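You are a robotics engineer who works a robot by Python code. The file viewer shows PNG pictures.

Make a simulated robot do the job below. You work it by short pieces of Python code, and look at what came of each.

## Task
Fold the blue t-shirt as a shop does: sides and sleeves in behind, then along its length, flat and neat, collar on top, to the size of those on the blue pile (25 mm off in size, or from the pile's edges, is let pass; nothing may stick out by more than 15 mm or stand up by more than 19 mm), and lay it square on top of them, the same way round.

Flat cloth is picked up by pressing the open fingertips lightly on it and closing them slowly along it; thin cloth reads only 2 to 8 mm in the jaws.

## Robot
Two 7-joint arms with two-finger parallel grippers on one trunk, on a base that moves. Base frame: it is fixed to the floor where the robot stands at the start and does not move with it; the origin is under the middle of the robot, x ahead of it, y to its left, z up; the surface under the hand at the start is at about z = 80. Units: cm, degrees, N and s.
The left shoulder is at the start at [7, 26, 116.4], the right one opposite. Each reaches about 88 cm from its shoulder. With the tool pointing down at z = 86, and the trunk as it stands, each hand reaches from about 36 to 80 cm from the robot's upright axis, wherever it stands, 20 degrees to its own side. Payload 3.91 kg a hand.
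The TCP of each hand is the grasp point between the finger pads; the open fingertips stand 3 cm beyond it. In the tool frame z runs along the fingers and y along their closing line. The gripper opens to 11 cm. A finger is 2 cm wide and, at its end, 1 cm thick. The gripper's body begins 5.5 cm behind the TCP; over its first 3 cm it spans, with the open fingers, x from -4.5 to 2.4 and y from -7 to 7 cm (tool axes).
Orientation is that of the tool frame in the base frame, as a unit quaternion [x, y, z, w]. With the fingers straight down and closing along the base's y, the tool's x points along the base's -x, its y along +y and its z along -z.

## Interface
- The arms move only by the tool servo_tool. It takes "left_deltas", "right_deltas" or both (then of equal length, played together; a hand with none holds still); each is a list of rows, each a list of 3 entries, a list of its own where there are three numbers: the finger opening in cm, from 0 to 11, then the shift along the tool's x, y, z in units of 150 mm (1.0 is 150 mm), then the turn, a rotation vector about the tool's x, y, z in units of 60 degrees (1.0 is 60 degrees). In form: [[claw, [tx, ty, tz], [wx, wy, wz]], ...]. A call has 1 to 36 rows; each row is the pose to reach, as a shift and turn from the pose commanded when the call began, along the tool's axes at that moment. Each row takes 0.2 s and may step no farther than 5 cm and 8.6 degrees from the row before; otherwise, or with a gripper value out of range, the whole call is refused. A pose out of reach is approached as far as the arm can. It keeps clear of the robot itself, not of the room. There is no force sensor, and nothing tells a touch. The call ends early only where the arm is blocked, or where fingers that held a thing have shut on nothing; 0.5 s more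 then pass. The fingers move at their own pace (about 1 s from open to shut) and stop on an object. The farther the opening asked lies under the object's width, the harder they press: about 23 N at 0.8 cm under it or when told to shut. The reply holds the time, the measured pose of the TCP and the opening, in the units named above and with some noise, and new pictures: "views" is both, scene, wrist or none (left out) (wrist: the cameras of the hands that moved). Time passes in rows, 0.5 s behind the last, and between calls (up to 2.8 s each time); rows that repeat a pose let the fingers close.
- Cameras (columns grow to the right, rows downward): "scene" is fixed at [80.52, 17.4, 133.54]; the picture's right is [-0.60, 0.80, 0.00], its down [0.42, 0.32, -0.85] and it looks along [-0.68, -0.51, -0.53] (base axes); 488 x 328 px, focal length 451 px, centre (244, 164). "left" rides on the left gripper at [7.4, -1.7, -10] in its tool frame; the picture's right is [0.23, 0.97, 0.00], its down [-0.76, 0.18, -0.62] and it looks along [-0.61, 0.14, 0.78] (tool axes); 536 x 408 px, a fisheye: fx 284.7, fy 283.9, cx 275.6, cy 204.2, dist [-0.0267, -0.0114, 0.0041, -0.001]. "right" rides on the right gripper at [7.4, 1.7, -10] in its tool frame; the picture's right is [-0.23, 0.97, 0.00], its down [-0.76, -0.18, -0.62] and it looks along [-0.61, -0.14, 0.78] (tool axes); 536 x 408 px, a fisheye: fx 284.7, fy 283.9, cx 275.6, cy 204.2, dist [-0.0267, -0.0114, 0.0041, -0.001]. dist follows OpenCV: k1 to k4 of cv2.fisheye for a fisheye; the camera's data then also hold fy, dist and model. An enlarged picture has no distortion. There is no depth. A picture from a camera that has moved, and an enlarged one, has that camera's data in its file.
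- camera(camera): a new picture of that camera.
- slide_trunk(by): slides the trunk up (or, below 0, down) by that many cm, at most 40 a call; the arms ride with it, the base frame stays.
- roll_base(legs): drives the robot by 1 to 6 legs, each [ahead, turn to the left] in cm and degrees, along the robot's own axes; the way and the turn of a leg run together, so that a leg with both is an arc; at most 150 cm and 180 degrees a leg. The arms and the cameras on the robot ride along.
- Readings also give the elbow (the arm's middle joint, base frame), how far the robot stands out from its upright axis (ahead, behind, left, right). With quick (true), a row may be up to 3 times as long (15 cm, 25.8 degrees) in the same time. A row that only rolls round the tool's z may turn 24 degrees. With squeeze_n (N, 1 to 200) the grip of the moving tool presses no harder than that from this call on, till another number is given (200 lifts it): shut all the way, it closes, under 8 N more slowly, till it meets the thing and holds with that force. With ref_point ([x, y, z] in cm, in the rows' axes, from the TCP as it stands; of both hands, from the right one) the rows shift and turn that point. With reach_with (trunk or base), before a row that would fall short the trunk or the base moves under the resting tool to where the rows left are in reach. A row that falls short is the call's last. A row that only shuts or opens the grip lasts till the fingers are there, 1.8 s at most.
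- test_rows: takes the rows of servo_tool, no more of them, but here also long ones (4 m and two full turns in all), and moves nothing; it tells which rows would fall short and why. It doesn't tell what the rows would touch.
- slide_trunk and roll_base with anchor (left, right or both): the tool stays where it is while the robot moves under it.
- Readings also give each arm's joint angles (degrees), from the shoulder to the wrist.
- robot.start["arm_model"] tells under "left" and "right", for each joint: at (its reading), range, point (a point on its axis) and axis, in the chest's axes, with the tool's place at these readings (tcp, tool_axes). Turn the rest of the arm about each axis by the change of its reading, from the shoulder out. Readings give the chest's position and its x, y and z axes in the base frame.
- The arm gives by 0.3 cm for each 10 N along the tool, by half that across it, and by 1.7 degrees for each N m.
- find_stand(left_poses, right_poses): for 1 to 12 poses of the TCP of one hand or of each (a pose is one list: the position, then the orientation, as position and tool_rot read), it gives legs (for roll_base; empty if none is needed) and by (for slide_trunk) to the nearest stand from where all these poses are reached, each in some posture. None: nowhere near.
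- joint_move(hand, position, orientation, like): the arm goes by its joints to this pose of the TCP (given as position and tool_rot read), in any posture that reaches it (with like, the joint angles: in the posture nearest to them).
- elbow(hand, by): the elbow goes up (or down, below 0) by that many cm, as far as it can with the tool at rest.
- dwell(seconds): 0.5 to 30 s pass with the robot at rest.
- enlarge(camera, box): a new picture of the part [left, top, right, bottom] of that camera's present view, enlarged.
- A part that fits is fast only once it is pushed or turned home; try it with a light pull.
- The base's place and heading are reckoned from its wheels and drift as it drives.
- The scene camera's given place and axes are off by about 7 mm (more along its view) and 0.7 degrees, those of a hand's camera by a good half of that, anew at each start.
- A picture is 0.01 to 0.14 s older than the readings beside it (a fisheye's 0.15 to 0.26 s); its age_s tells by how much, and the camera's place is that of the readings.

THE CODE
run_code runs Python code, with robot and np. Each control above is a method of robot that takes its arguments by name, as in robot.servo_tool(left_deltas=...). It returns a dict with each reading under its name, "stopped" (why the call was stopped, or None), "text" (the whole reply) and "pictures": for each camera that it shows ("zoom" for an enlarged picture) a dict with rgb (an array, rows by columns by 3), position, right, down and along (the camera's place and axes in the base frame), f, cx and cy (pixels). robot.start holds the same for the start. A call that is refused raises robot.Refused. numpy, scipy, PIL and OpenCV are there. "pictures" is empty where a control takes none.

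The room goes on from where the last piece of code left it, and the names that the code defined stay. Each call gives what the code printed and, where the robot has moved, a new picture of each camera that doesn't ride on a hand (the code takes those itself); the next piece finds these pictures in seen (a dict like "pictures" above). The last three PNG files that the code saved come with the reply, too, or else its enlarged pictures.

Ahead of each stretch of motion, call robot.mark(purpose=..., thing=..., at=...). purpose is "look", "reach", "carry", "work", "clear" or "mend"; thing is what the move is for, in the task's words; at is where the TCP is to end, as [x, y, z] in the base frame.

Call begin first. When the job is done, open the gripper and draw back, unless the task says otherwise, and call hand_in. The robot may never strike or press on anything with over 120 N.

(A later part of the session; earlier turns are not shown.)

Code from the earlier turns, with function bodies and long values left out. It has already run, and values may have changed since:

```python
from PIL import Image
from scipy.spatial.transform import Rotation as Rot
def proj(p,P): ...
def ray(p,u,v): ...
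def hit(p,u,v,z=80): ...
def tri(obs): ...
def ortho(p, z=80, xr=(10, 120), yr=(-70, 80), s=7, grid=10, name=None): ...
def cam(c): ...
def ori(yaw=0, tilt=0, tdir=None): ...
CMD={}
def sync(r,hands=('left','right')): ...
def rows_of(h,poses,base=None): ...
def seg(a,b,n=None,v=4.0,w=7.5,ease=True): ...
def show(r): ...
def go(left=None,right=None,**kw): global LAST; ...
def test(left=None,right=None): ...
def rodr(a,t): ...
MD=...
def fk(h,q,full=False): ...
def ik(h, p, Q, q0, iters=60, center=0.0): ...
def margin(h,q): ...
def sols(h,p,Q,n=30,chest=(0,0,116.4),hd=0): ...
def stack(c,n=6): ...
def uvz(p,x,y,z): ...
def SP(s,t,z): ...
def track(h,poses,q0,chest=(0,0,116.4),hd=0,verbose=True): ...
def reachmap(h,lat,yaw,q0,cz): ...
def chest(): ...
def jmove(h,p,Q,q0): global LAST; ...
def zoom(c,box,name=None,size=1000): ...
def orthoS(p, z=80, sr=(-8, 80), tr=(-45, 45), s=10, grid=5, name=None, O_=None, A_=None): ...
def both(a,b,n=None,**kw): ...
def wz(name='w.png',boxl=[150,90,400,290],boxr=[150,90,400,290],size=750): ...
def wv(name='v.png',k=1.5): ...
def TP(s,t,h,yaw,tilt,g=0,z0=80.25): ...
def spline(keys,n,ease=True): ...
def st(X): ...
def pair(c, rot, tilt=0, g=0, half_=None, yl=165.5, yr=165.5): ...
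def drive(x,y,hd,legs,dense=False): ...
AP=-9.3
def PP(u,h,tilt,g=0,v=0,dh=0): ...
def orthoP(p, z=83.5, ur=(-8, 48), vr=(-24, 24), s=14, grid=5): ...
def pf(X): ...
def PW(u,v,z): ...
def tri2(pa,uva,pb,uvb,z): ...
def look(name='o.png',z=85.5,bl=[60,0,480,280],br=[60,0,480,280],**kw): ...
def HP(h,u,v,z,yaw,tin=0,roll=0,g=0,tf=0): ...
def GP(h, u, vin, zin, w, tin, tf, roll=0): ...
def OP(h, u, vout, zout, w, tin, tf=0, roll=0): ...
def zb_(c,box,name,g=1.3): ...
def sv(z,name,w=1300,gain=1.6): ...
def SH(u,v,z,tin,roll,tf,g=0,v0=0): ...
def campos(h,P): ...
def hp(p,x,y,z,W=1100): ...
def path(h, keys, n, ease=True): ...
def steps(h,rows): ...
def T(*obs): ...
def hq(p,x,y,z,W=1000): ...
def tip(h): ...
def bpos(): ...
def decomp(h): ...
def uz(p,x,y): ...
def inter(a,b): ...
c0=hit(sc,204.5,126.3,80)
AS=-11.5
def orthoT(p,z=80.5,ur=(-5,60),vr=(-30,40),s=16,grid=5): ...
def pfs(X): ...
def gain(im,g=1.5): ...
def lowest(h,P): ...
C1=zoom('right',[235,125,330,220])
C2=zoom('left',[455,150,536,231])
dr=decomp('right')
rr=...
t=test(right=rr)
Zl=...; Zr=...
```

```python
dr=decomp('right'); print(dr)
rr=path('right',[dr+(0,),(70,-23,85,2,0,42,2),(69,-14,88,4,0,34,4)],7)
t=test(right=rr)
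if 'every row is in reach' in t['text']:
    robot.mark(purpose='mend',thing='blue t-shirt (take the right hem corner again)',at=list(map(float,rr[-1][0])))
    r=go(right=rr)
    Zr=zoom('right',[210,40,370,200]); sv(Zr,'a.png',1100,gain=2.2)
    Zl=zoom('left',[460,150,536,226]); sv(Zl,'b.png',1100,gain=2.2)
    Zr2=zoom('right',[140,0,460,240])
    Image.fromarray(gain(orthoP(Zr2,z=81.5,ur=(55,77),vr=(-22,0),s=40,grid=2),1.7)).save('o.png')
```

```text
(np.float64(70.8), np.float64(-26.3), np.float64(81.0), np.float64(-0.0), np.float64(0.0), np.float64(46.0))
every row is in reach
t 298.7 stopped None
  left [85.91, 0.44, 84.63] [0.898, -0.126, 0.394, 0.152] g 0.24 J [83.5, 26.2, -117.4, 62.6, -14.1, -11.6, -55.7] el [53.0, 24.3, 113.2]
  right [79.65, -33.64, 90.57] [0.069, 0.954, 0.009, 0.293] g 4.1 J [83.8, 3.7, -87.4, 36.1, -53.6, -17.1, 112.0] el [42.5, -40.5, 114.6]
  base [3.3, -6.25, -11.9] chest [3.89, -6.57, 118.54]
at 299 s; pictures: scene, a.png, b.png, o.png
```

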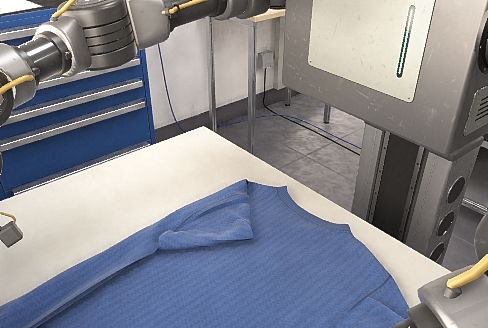

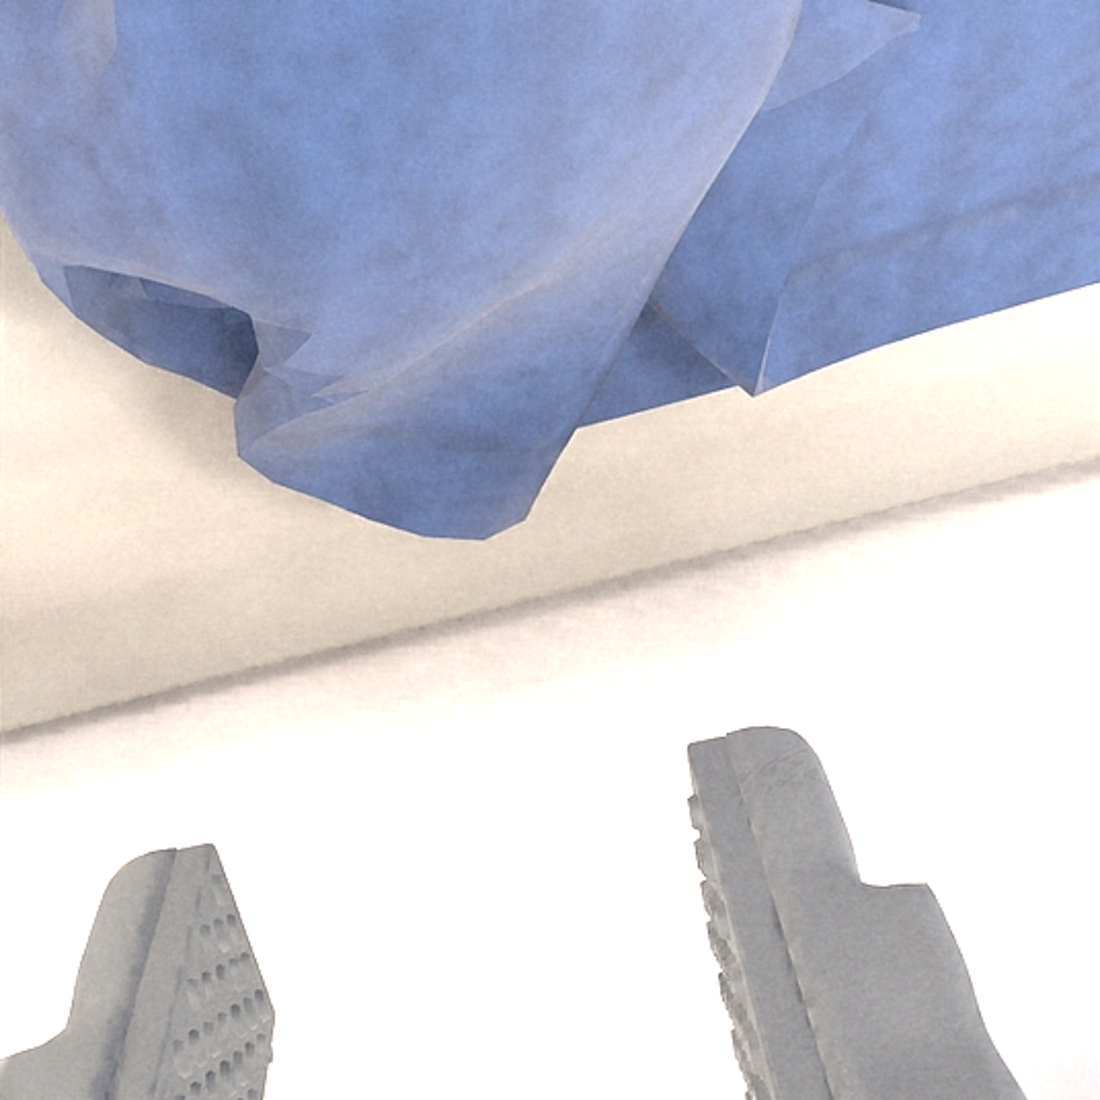

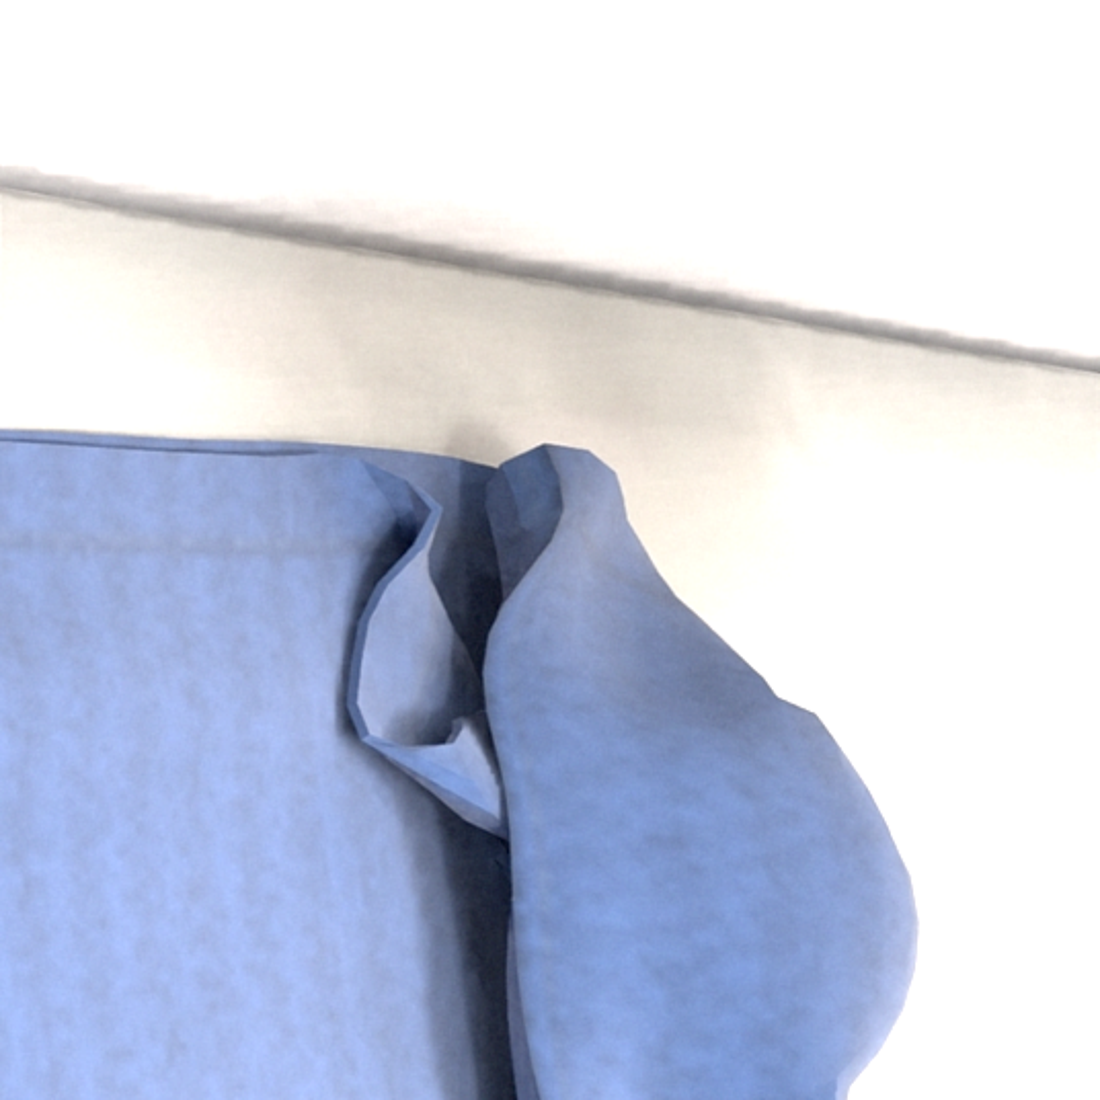

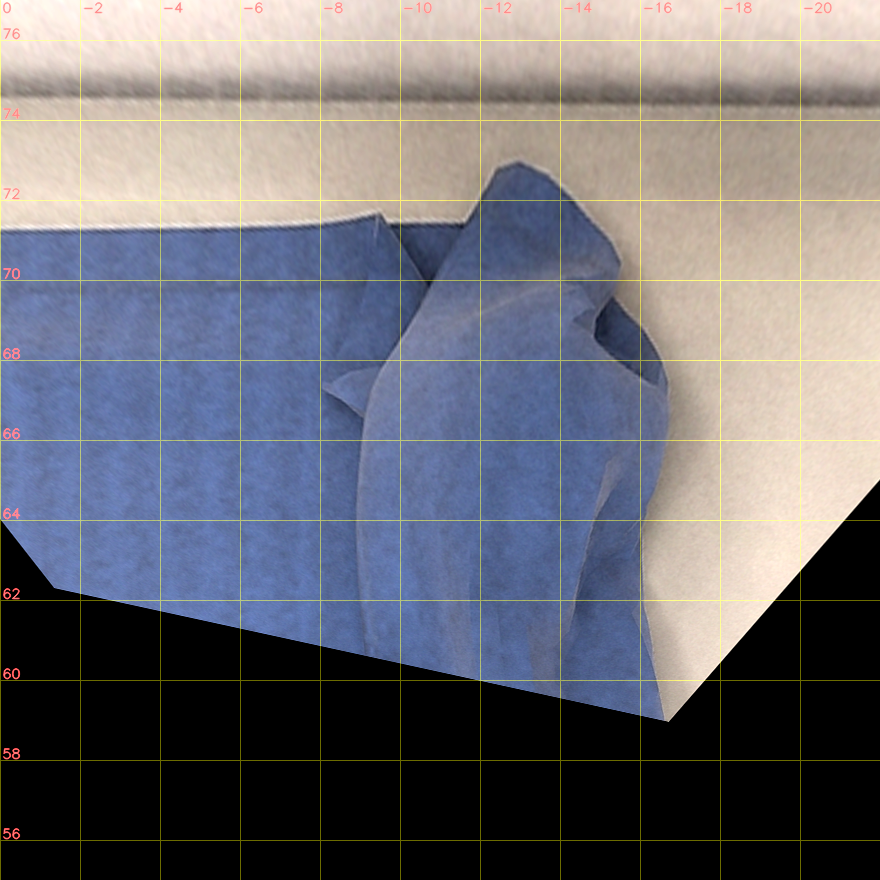

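```python
print(T((Zr,500,535,1100),(Zl,550,445,1100)),T((Zr,237,455,1100),(Zl,780,700,1100)),T((Zr,920,18,1100),(Zl,365,737,1100)))
dr=decomp('right')
P=HP('right',70.9,-12.9,81.4,0,0,0,4.0,44)
rr=path('right',[dr+(4,),(70.3,-13.0,84.5,1,0,41,4),(70.9,-12.9,81.4,0,0,44,4)],6)
print([float(lowest('right',p)[1]) for p in rr[-2:]])
t=test(right=rr)
if 'every row is in reach' in t['text']:
    r=go(right=rr)
    Zr=zoom('right',[210,80,370,240]); sv(Zr,'a.png',900,gain=2.2)
    Zl=zoom('left',[460,150,536,226]); sv(Zl,'b.png',900,gain=2.2)
```

```text
(array([ 72.6, -12.7,  81.6]), array([[-0.2, -6.5],
       [ 5.1, -3.8]])) (array([ 68.5, -15.2,  82.8]), array([[ -1.2, -17.9],
       [ 11.7,  -7.9]])) (array([67.9, -7.8, 80.9]), array([[-0.1, -0.1],
       [ 0. , -0.1]]))
[81.73, 80.71]
every row is in reach
t 300.8 stopped None
  left [85.91, 0.45, 84.61] [0.898, -0.126, 0.394, 0.152] g 0.24 J [83.5, 26.2, -117.4, 62.6, -14.1, -11.6, -55.7] el [53.0, 24.3, 113.2]
  right [81.36, -32.6, 83.61] [0.074, 0.924, -0.03, 0.373] g 3.04 J [75.4, 1.2, -92.6, 34.4, -34.9, -25.0, 108.6] el [41.8, -38.6, 108.9]
  base [3.3, -6.25, -11.9] chest [3.9, -6.55, 118.54]
at 301 s; pictures: scene, a.png, b.png
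```

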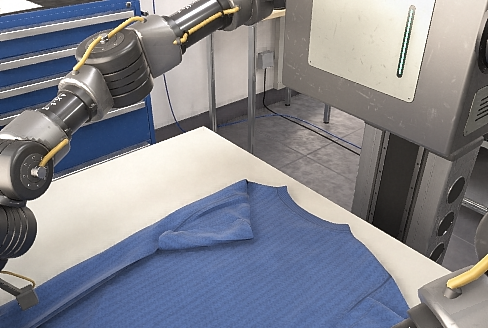

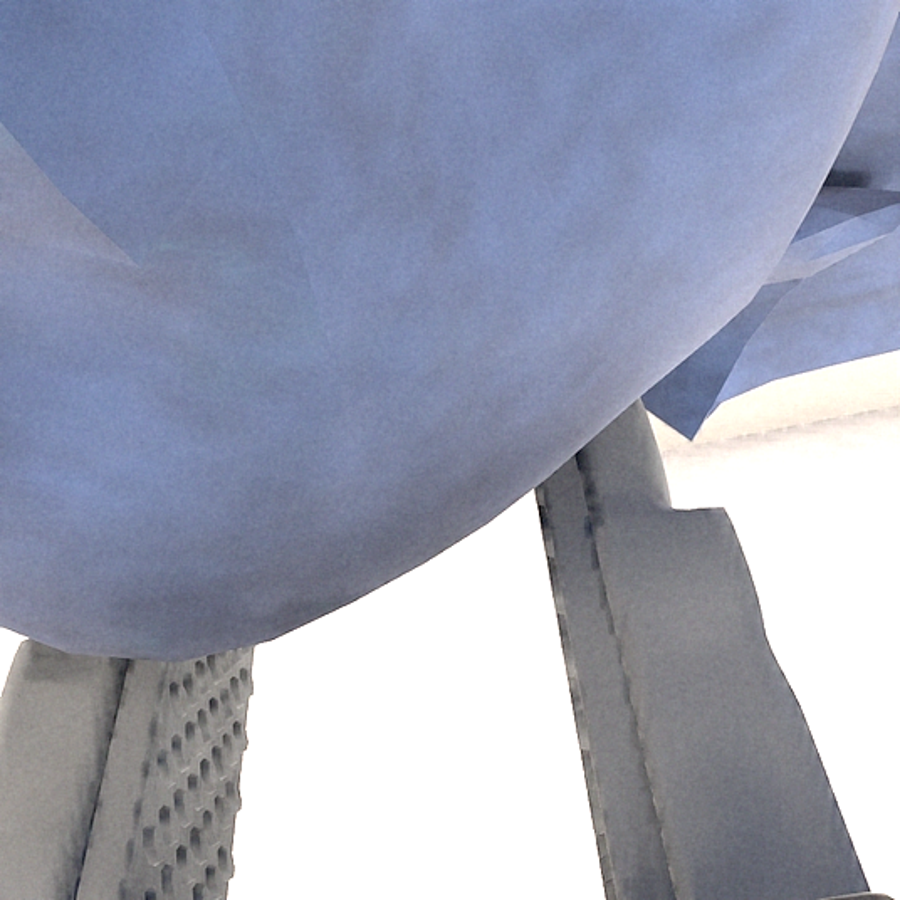

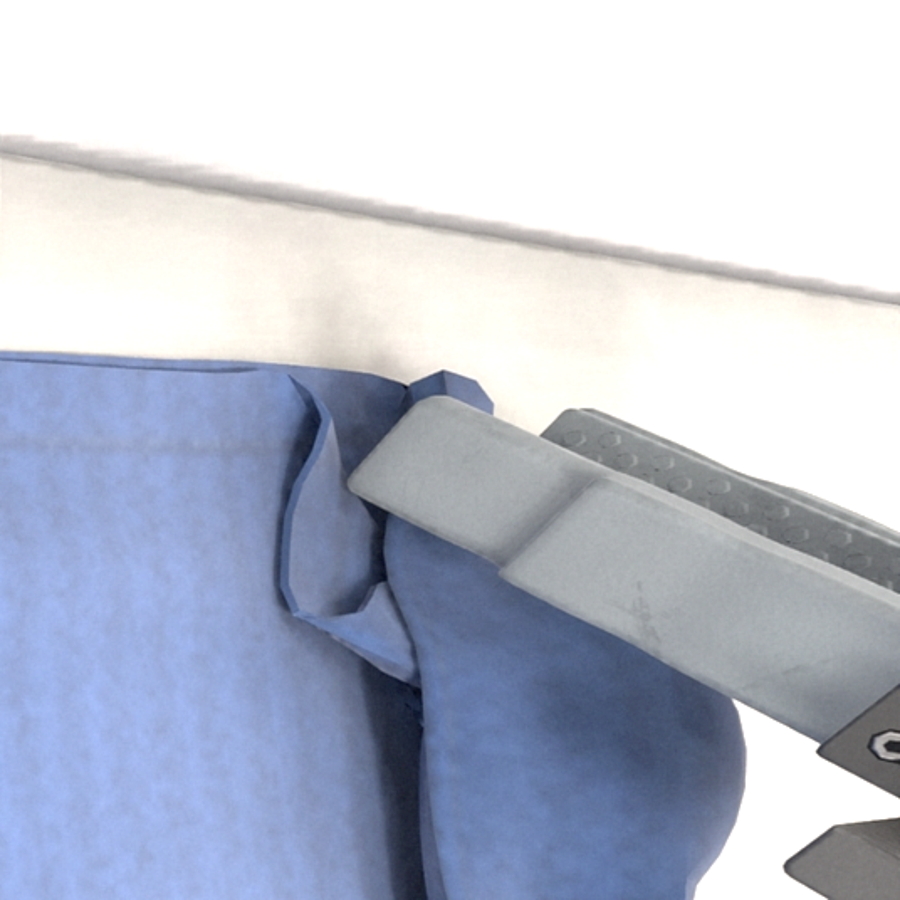

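```python
p0=CMD['right']
r=go(right=[(p0[0],p0[1],g) for g in (2.2,1.4,0.6,0)])
if r['right_grip_width']>0.15:
    dr=decomp('right')
    rr=path('right',[dr,(70.8,-15,85,10,0,45),(70.6,-21,85.5,18,0,46),(70.6,-24.5,84,22,0,46)],9)
    r=go(right=rr)
wv()
Zr=zoom('right',[200,40,480,240]); sv(Zr,'a.png',1000,gain=2.2)
Zl=zoom('left',[440,140,536,280]); sv(Zl,'b.png',1000,gain=2.2)
```

```text
t 303.5 stopped None
  left [85.91, 0.47, 84.61] [0.898, -0.126, 0.394, 0.152] g 0.24 J [83.6, 26.2, -117.4, 62.7, -14.1, -11.6, -55.7] el [53.0, 24.4, 113.1]
  right [81.33, -32.61, 83.63] [0.074, 0.924, -0.032, 0.373] g 0.32 J [76.2, 1.0, -95.5, 34.6, -35.1, -23.7, 111.3] el [41.9, -38.6, 109.2]
  base [3.3, -6.25, -11.9] chest [3.9, -6.53, 118.48]
t 305.7 stopped None
  left [85.92, 0.4, 84.63] [0.898, -0.126, 0.394, 0.153] g 0.24 J [83.6, 26.2, -117.4, 62.7, -14.2, -11.6, -55.7] el [53.0, 24.4, 113.1]
  right [79.06, -45.12, 85.98] [0.001, 0.906, 0.144, 0.398] g 0.32 J [75.7, 23.5, -92.3, 45.2, -25.7, 5.2, 100.7] el [37.0, -52.5, 109.4]
  base [3.3, -6.25, -11.9] chest [3.91, -6.59, 118.44]
at 306 s; pictures: scene, v.png, a.png, b.png
```

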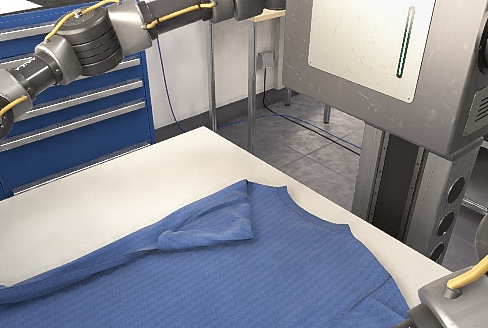

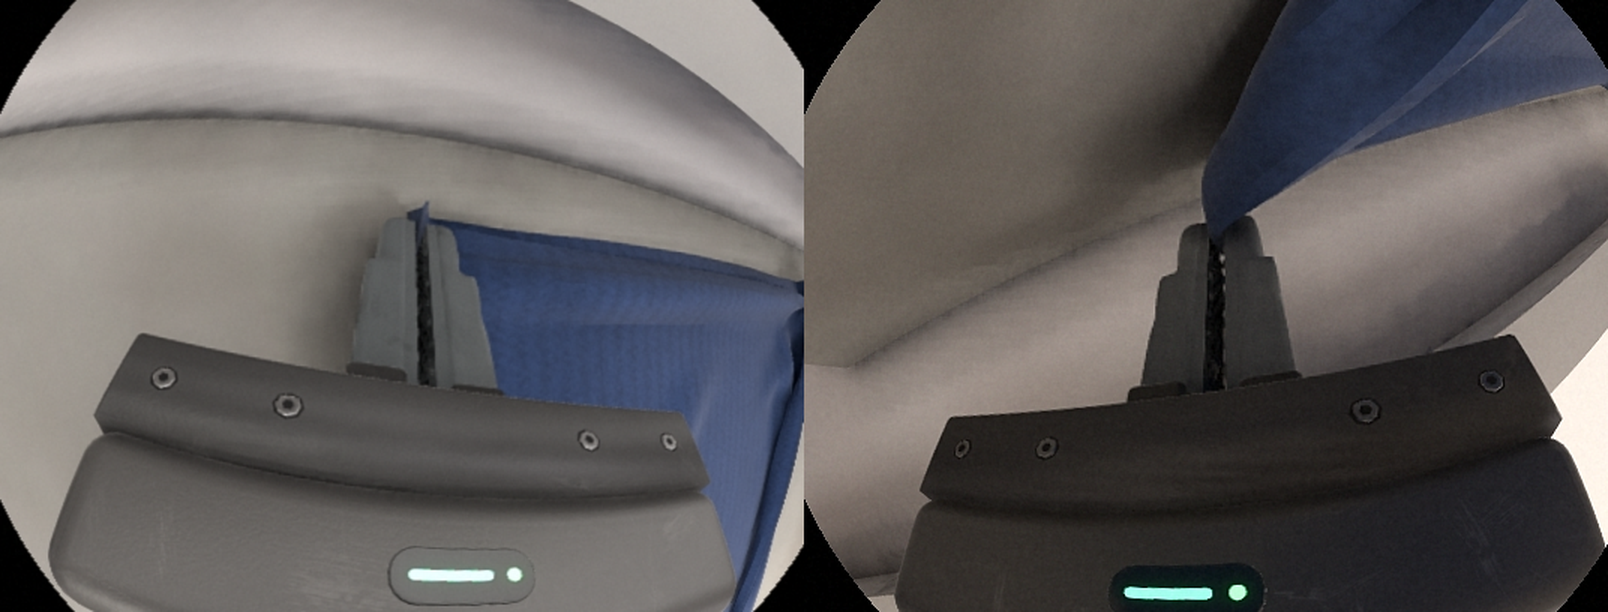

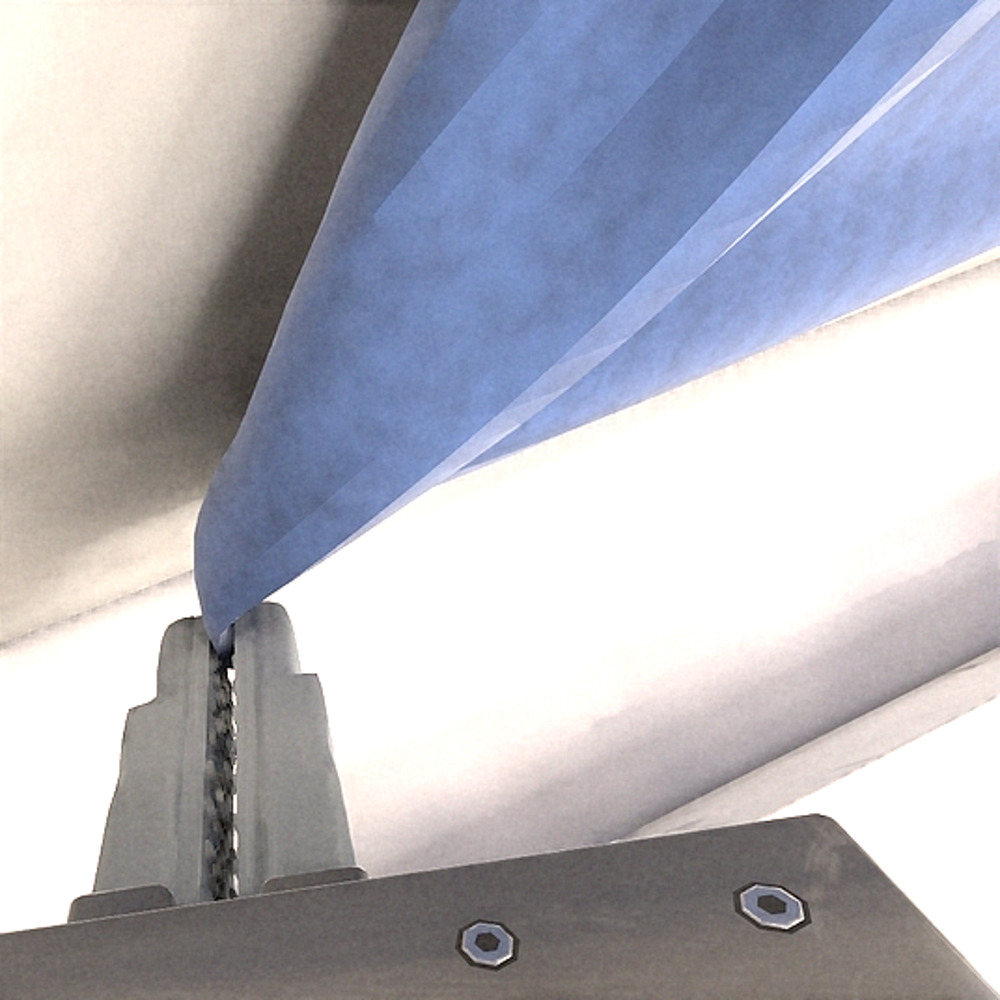

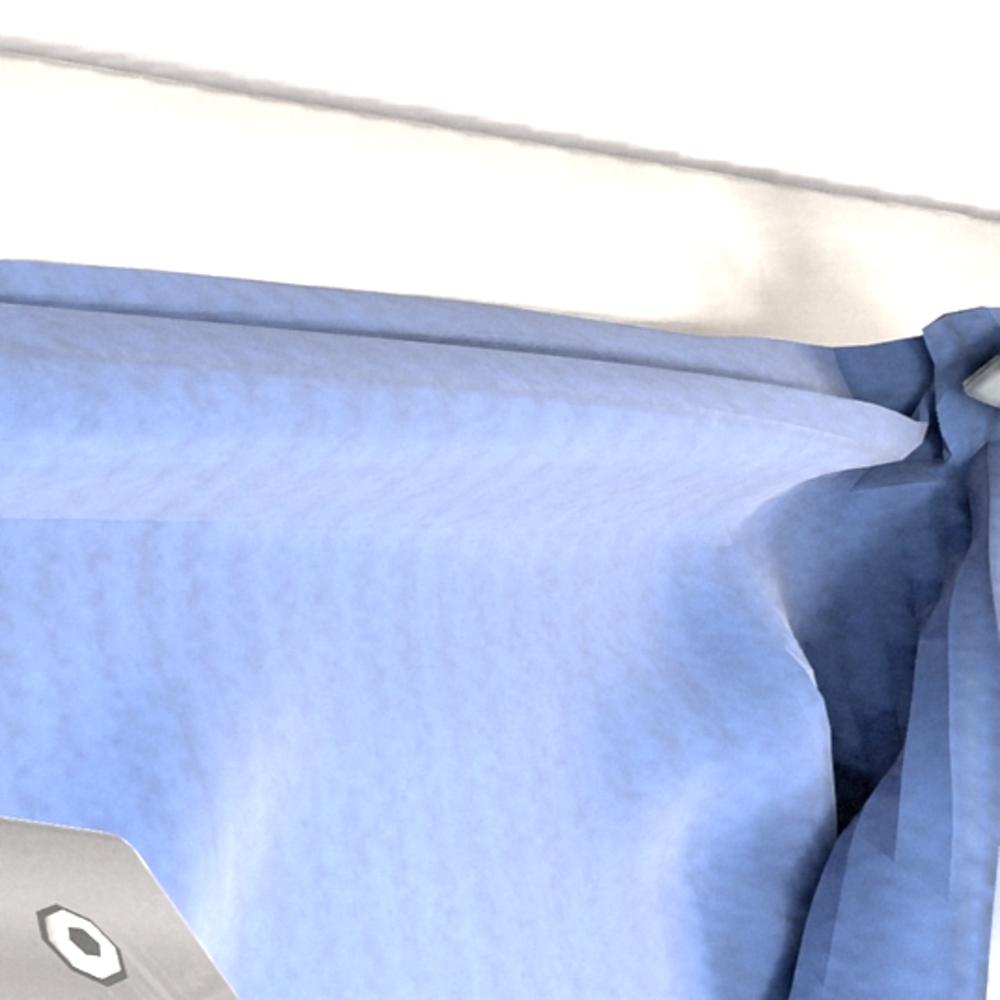

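```python
dr=decomp('right')
rr=path('right',[dr,(70.6,-25.3,83.6,22,0,46),(70.5,-22.5,86.3,16,0,46),(70.2,-16,87.3,6,0,47),(70.0,-10,85.3,-2,0,48),(69.9,-6.6,82.2,-6,0,49)],14)
print(steps('right',rr),[float(lowest('right',p)[1]) for p in rr[-2:]])
t=test(right=rr)
if 'every row is in reach' in t['text']:
    robot.mark(purpose='work',thing='blue t-shirt (fold the right side in at the hem)',at=list(map(float,rr[-1][0])))
    r=go(right=rr)
    Zl=zoom('left',[380,100,536,408]); sv(Zl,'b.png',1000,gain=2)
    Zr=zoom('right',[40,0,400,220])
    Image.fromarray(np.hstack([gain(orthoP(Z,z=81.2,ur=(30,78),vr=(-28,10),s=18),1.7) for Z in (Zl,Zr)])).save('o.png')
    s1=zoom('scene',[20,160,300,328]); sv(s1,'a.png',1100,gain=1.3)
```

```text
(np.float64(2.12), np.float64(3.06)) [82.36, 81.38]
every row is in reach
t 309.3 stopped None
  left [85.92, 0.51, 84.61] [0.898, -0.126, 0.394, 0.152] g 0.24 J [83.5, 26.2, -117.4, 62.6, -14.1, -11.6, -55.7] el [53.0, 24.3, 113.2]
  right [81.27, -25.82, 84.22] [0.094, 0.903, -0.082, 0.41] g 0.31 J [74.3, -7.7, -94.3, 31.7, -33.0, -37.1, 112.4] el [42.0, -32.7, 108.3]
  base [3.3, -6.25, -11.9] chest [3.91, -6.48, 118.55]
at 310 s; pictures: scene, b.png, o.png, a.png
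```

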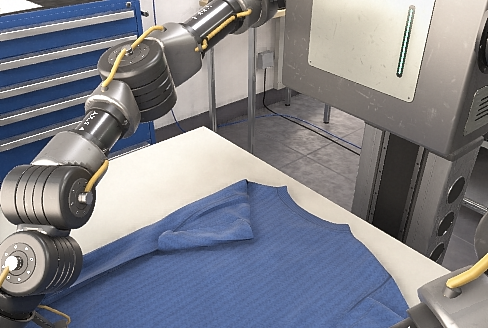

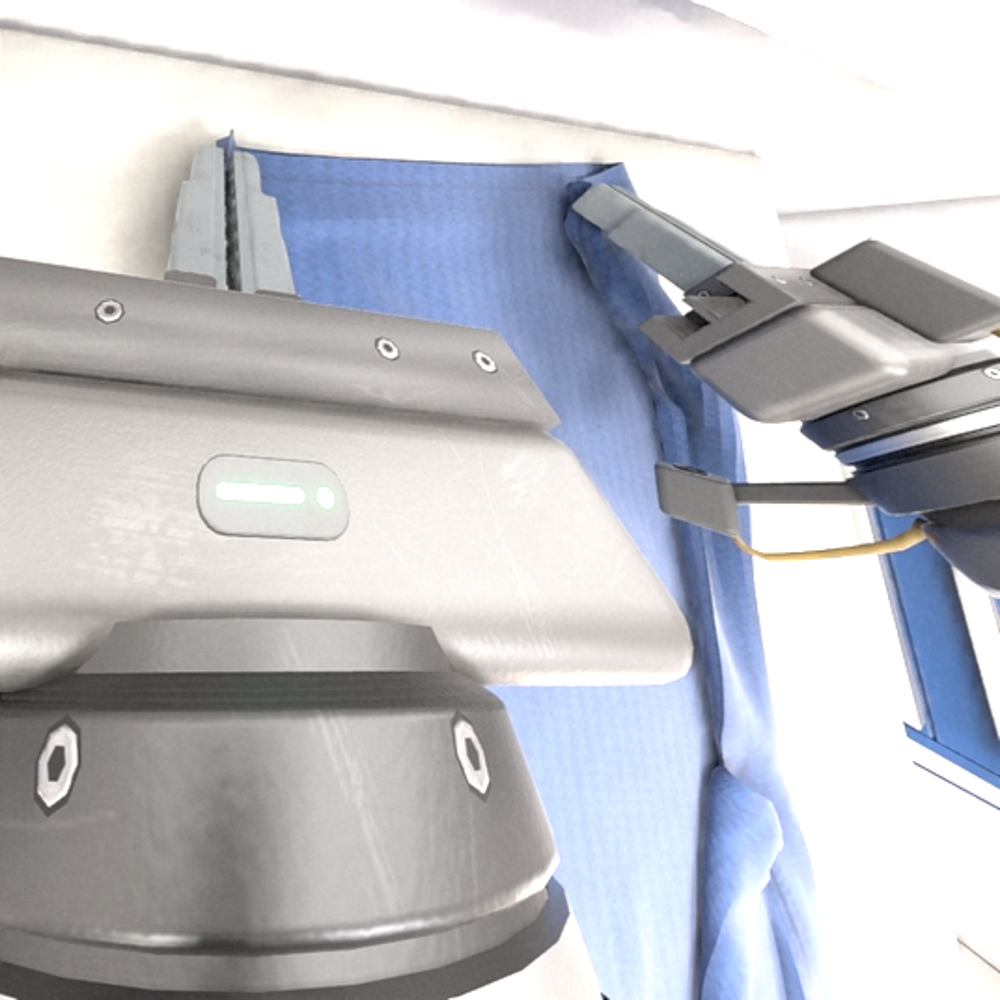

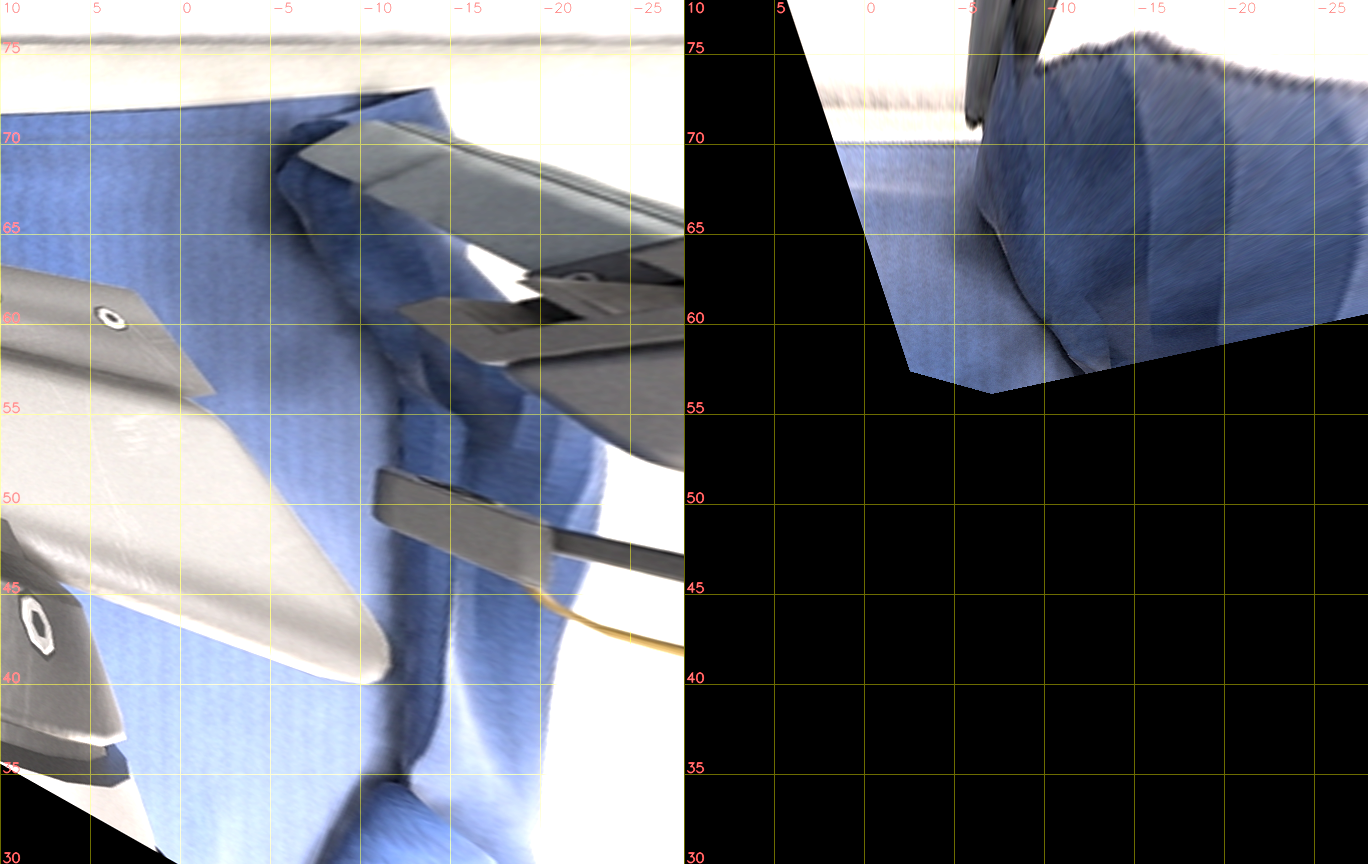

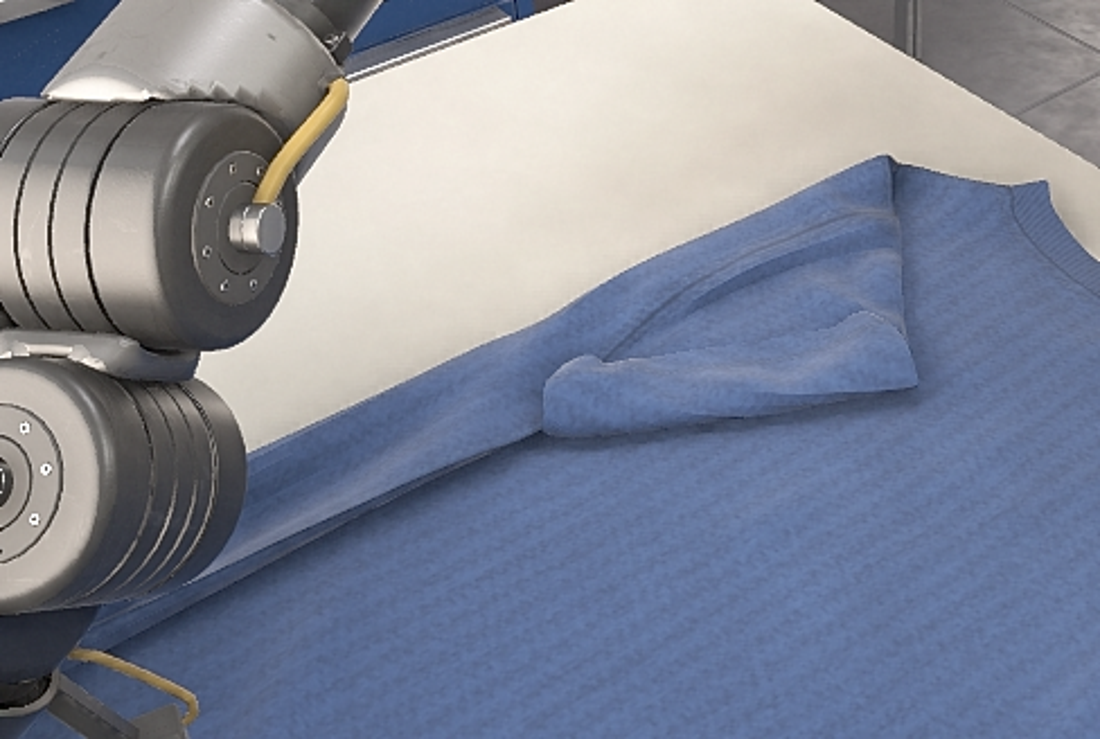

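```python
dl=decomp('left'); print(dl)
rl=path('left',[dl+(0,),(70.5,20.0,81.7,15,0,48,0)],2,ease=False)
rl+=path('left',[(70.5,20.0,81.7,15,0,48,0),(70.5,21.0,81.6,12,0,48,2),(70.5,21.6,81.6,10,0,48,4)],3,ease=False)
rl+=path('left',[(70.5,21.6,81.6,10,0,48,4),(68.5,22,86,12,0,45,4),(55,16,95,18,0,25,4),(38,4,97,22,0,0,4),(27,-5,93,25,0,-12,4)],20)
print(steps('left',rl),[float(lowest('left',p)[1]) for p in rl[:6]])
t=test(left=rl)
c,hd=chest()
for k in [(27,-5,93,25,0,-12),(20,-7,83,25,0,-12),(22,0,88,15,0,-12),(22,8,82,5,0,-12),(28,6,82,5,0,-12)]:
    P=HP('left',*k[:3],180,k[3],k[4],0,k[5]); track('left',[P[:2]],[95,45,-110,120,-60,10,-20],c,hd)
print(MD['left']['rng'])
```

```text
(np.float64(70.2), np.float64(19.6), np.float64(82.6), np.float64(15.0), np.float64(0.0), np.float64(48.0))
(np.float64(3.26), np.float64(4.27)) [81.23, 80.78, 80.65, 80.57, 80.51, 82.6]
every row is in reach
    [ 42. -17.  96.] [ 96.  15. -97. 116. -56.   8.  19.] m 28 err 0.0 el [44. 33.  3.]
    [ 35. -18.  86.] [ 80.   9. -99. 119. -57. -11.  19.] m 25 err 0.0 el [44. 29. -7.]
    [ 38. -12.  91.] [  95.   13. -103.  124.  -59.    2.   25.] m 20 err 0.0 el [44. 32.  3.]
    [39. -4. 85.] [  92.   16. -111.  125.  -64.   -0.   19.] m 19 err 0.0 el [44. 34. -0.]
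    [45. -7. 85.] [  93.   14. -111.  111.  -64.    6.    9.] m 20 err 0.0 el [44. 32.  1.]
[[ -66.  170.]
 [ -23.  147.]
 [-147.  147.]
 [   2.  144.]
 [ -84.   84.]
 [-115.  115.]
 [-172.  172.]]
at 310 s; pictures: scene
```

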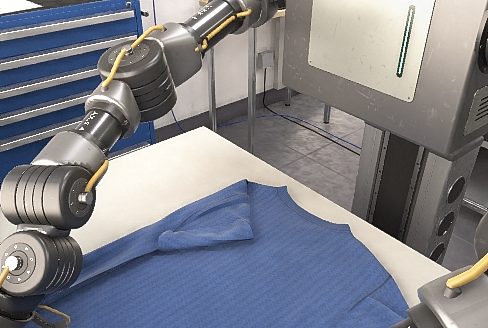

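```python
dr=decomp('right')
rr=[CMD['right']]*5+path('right',[dr,(71.0,-6.0,82.4,14,0,48)],8); rr+=[rr[-1]]*(len(rl)-len(rr))
t=test(left=rl,right=rr)
if 'every row is in reach' in t['text']:
    robot.mark(purpose='reach',thing='blue t-shirt (right sleeve)',at=list(map(float,rl[-1][0])))
    r=go(left=rl,right=rr)
    wv()
    Zl=zoom('left',[150,30,450,290]); sv(Zl,'b.png',1100,gain=2)
    Image.fromarray(gain(orthoP(Zl,z=81.2,ur=(0,50),vr=(-26,14),s=22),1.7)).save('o.png')
```

```text
every row is in reach
t 315.0 stopped None
  left [42.05, -16.82, 95.67] [0.97, -0.057, -0.12, 0.204] g 4.03 J [98.2, 14.4, -99.5, 115.9, -52.7, 8.4, 19.2] el [53.6, 16.3, 123.3]
  right [82.27, -26.56, 84.38] [0.025, 0.907, 0.078, 0.412] g 0.31 J [74.3, 2.0, -93.9, 38.9, -25.2, -16.1, 107.6] el [41.5, -39.1, 108.0]
  base [3.3, -6.25, -11.9] chest [3.89, -6.57, 118.48]
at 315 s; pictures: scene, v.png, b.png, o.png
```

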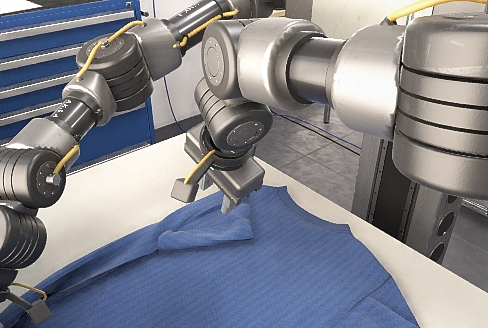

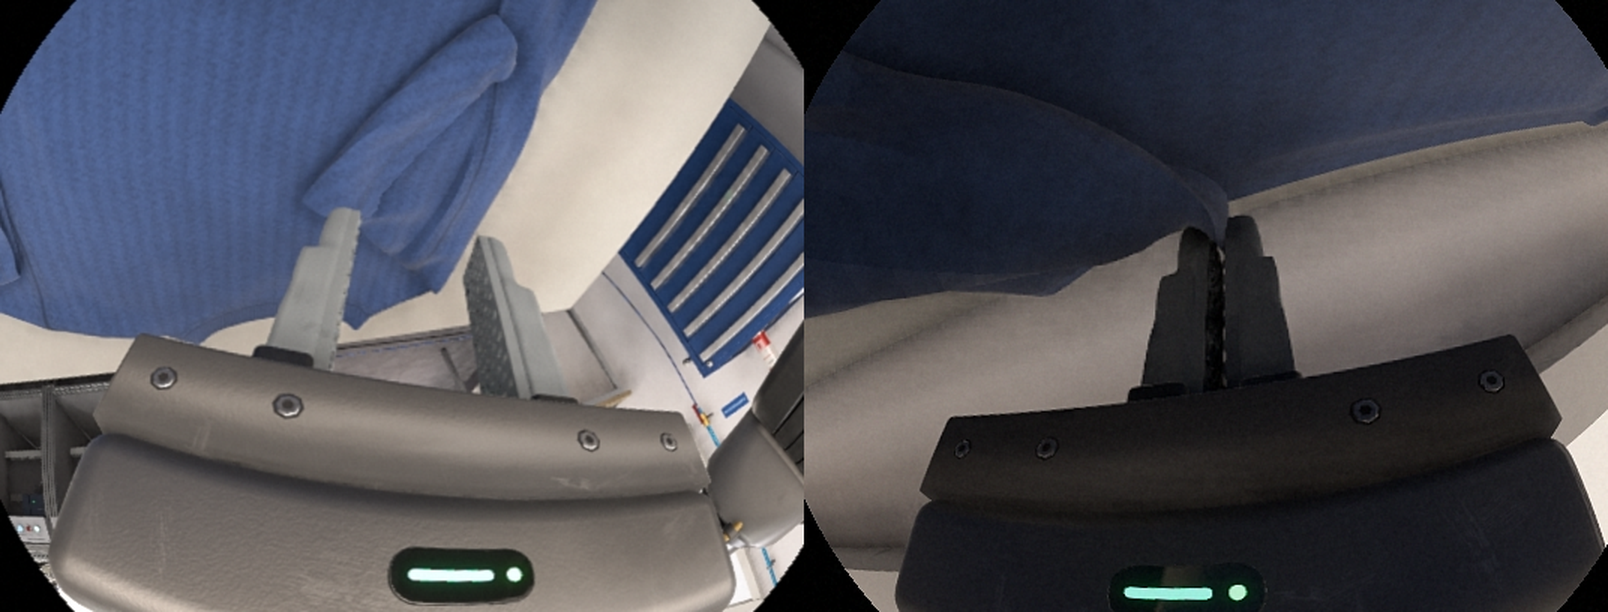

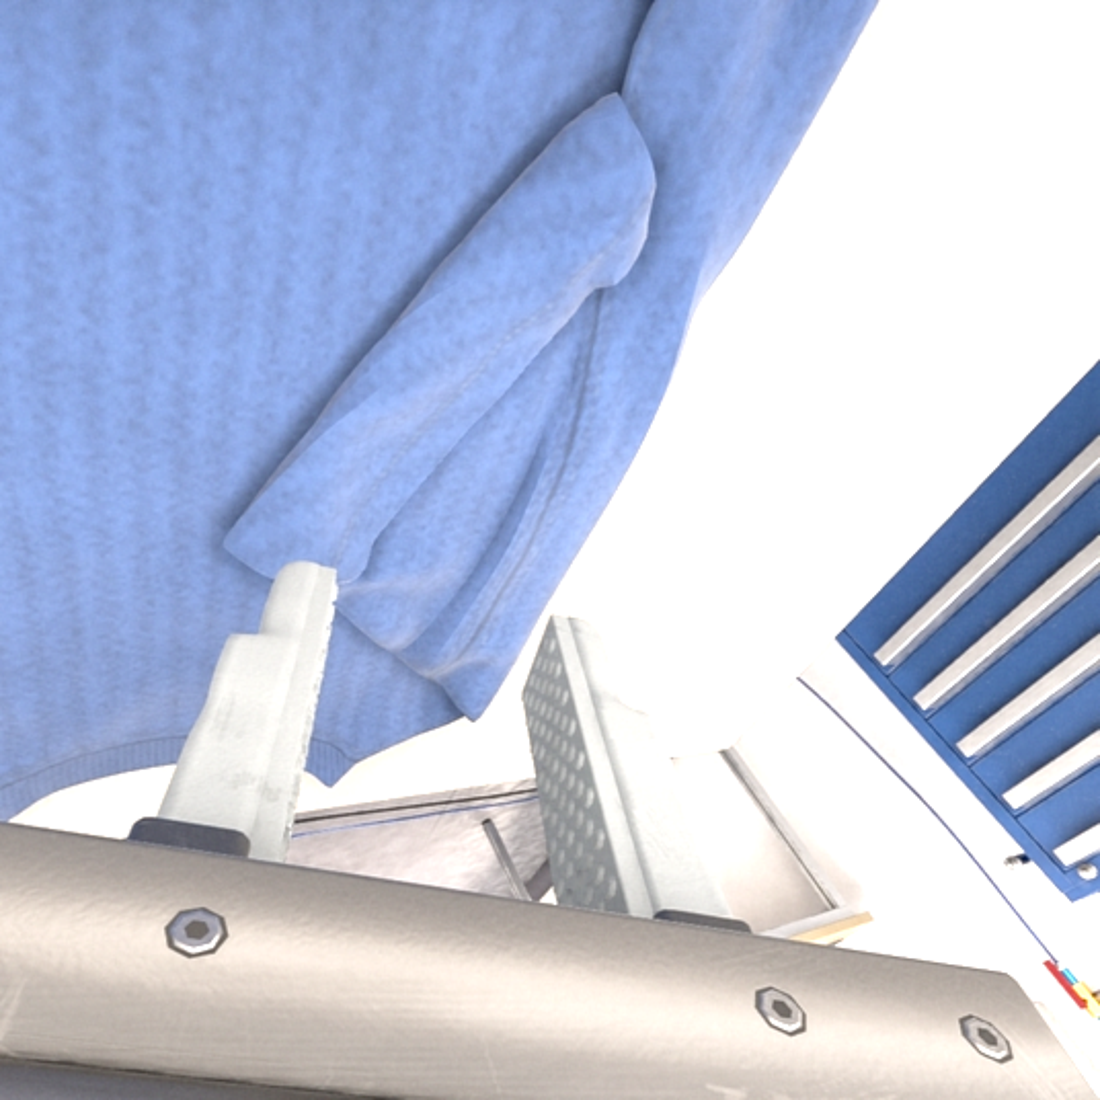

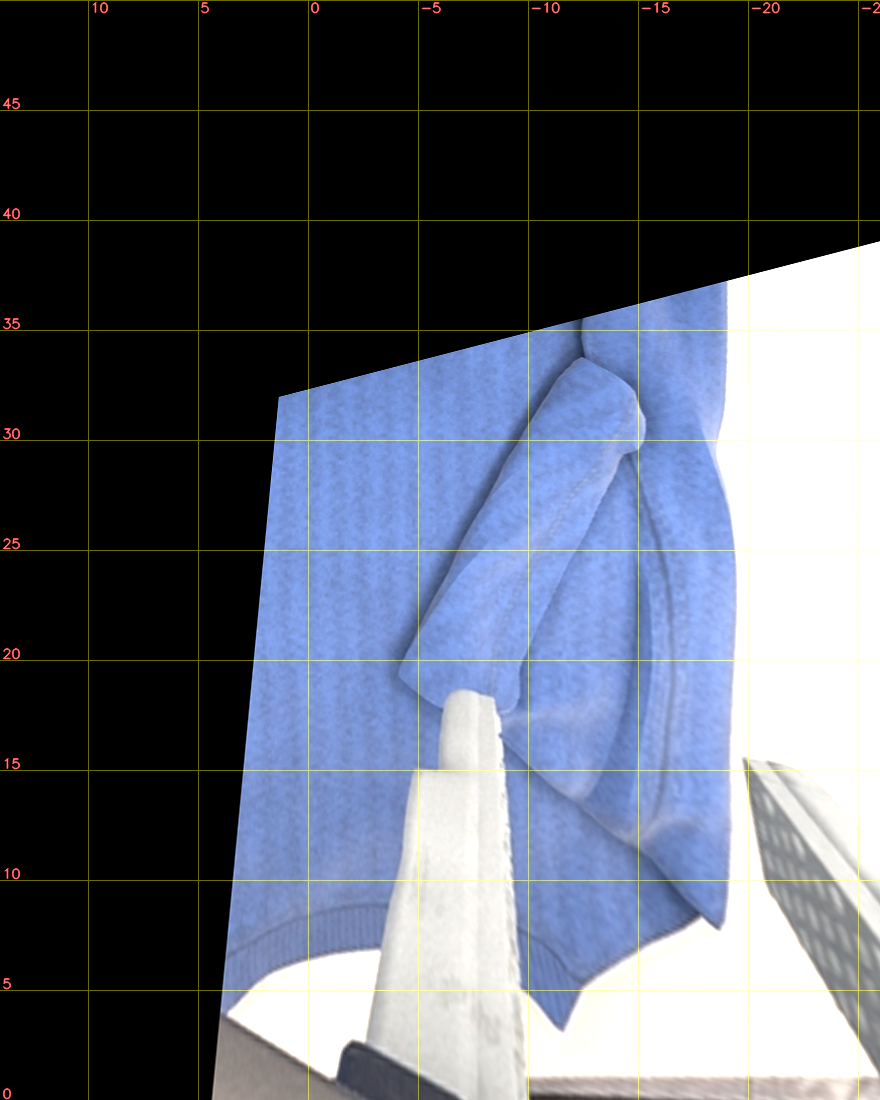

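```python
Z7=Zl
Lc=cam('left'); print('corner',pf(hit(Lc,570/1.5,310/1.5,80)),pf(hit(Lc,340/1.5,348/1.5,80)),pf(hit(Lc,10/1.5,383/1.5,80)),pf(hit(Lc,768/1.5,25/1.5,80)))
cL=hit(Lc,570/1.5,310/1.5,80)
def toOdo(p,c_odo=None,dA=None):
    Rz=Rot.from_euler('z',AP-AS,degrees=True); q=dict(p)
    q['position']=Rz.apply(np.array(p['position'])-c0)+cL
    for k in ('right','down','along'): q[k]=Rz.apply(np.array(p[k]))
    return q
S2=toOdo(zoom('scene',[140,160,300,280])); sv(S2,'a.png',1100,gain=1.5)
Z8=zoom('left',[190,0,360,170]); sv(Z8,'b.png',1100,gain=2.2)
print(pf(Z8['position']),pf(S2['position']))
```

```text
corner [ -1.2 -46.3  80. ] [ -1.9 -11.1  80. ] [-1.2 27.2 80. ] [ 48.7 -44.8  80. ]
[ 36.4   2.  102.3] [ 59.9  38.1 133.5]
at 315 s; pictures: a.png, b.png
```

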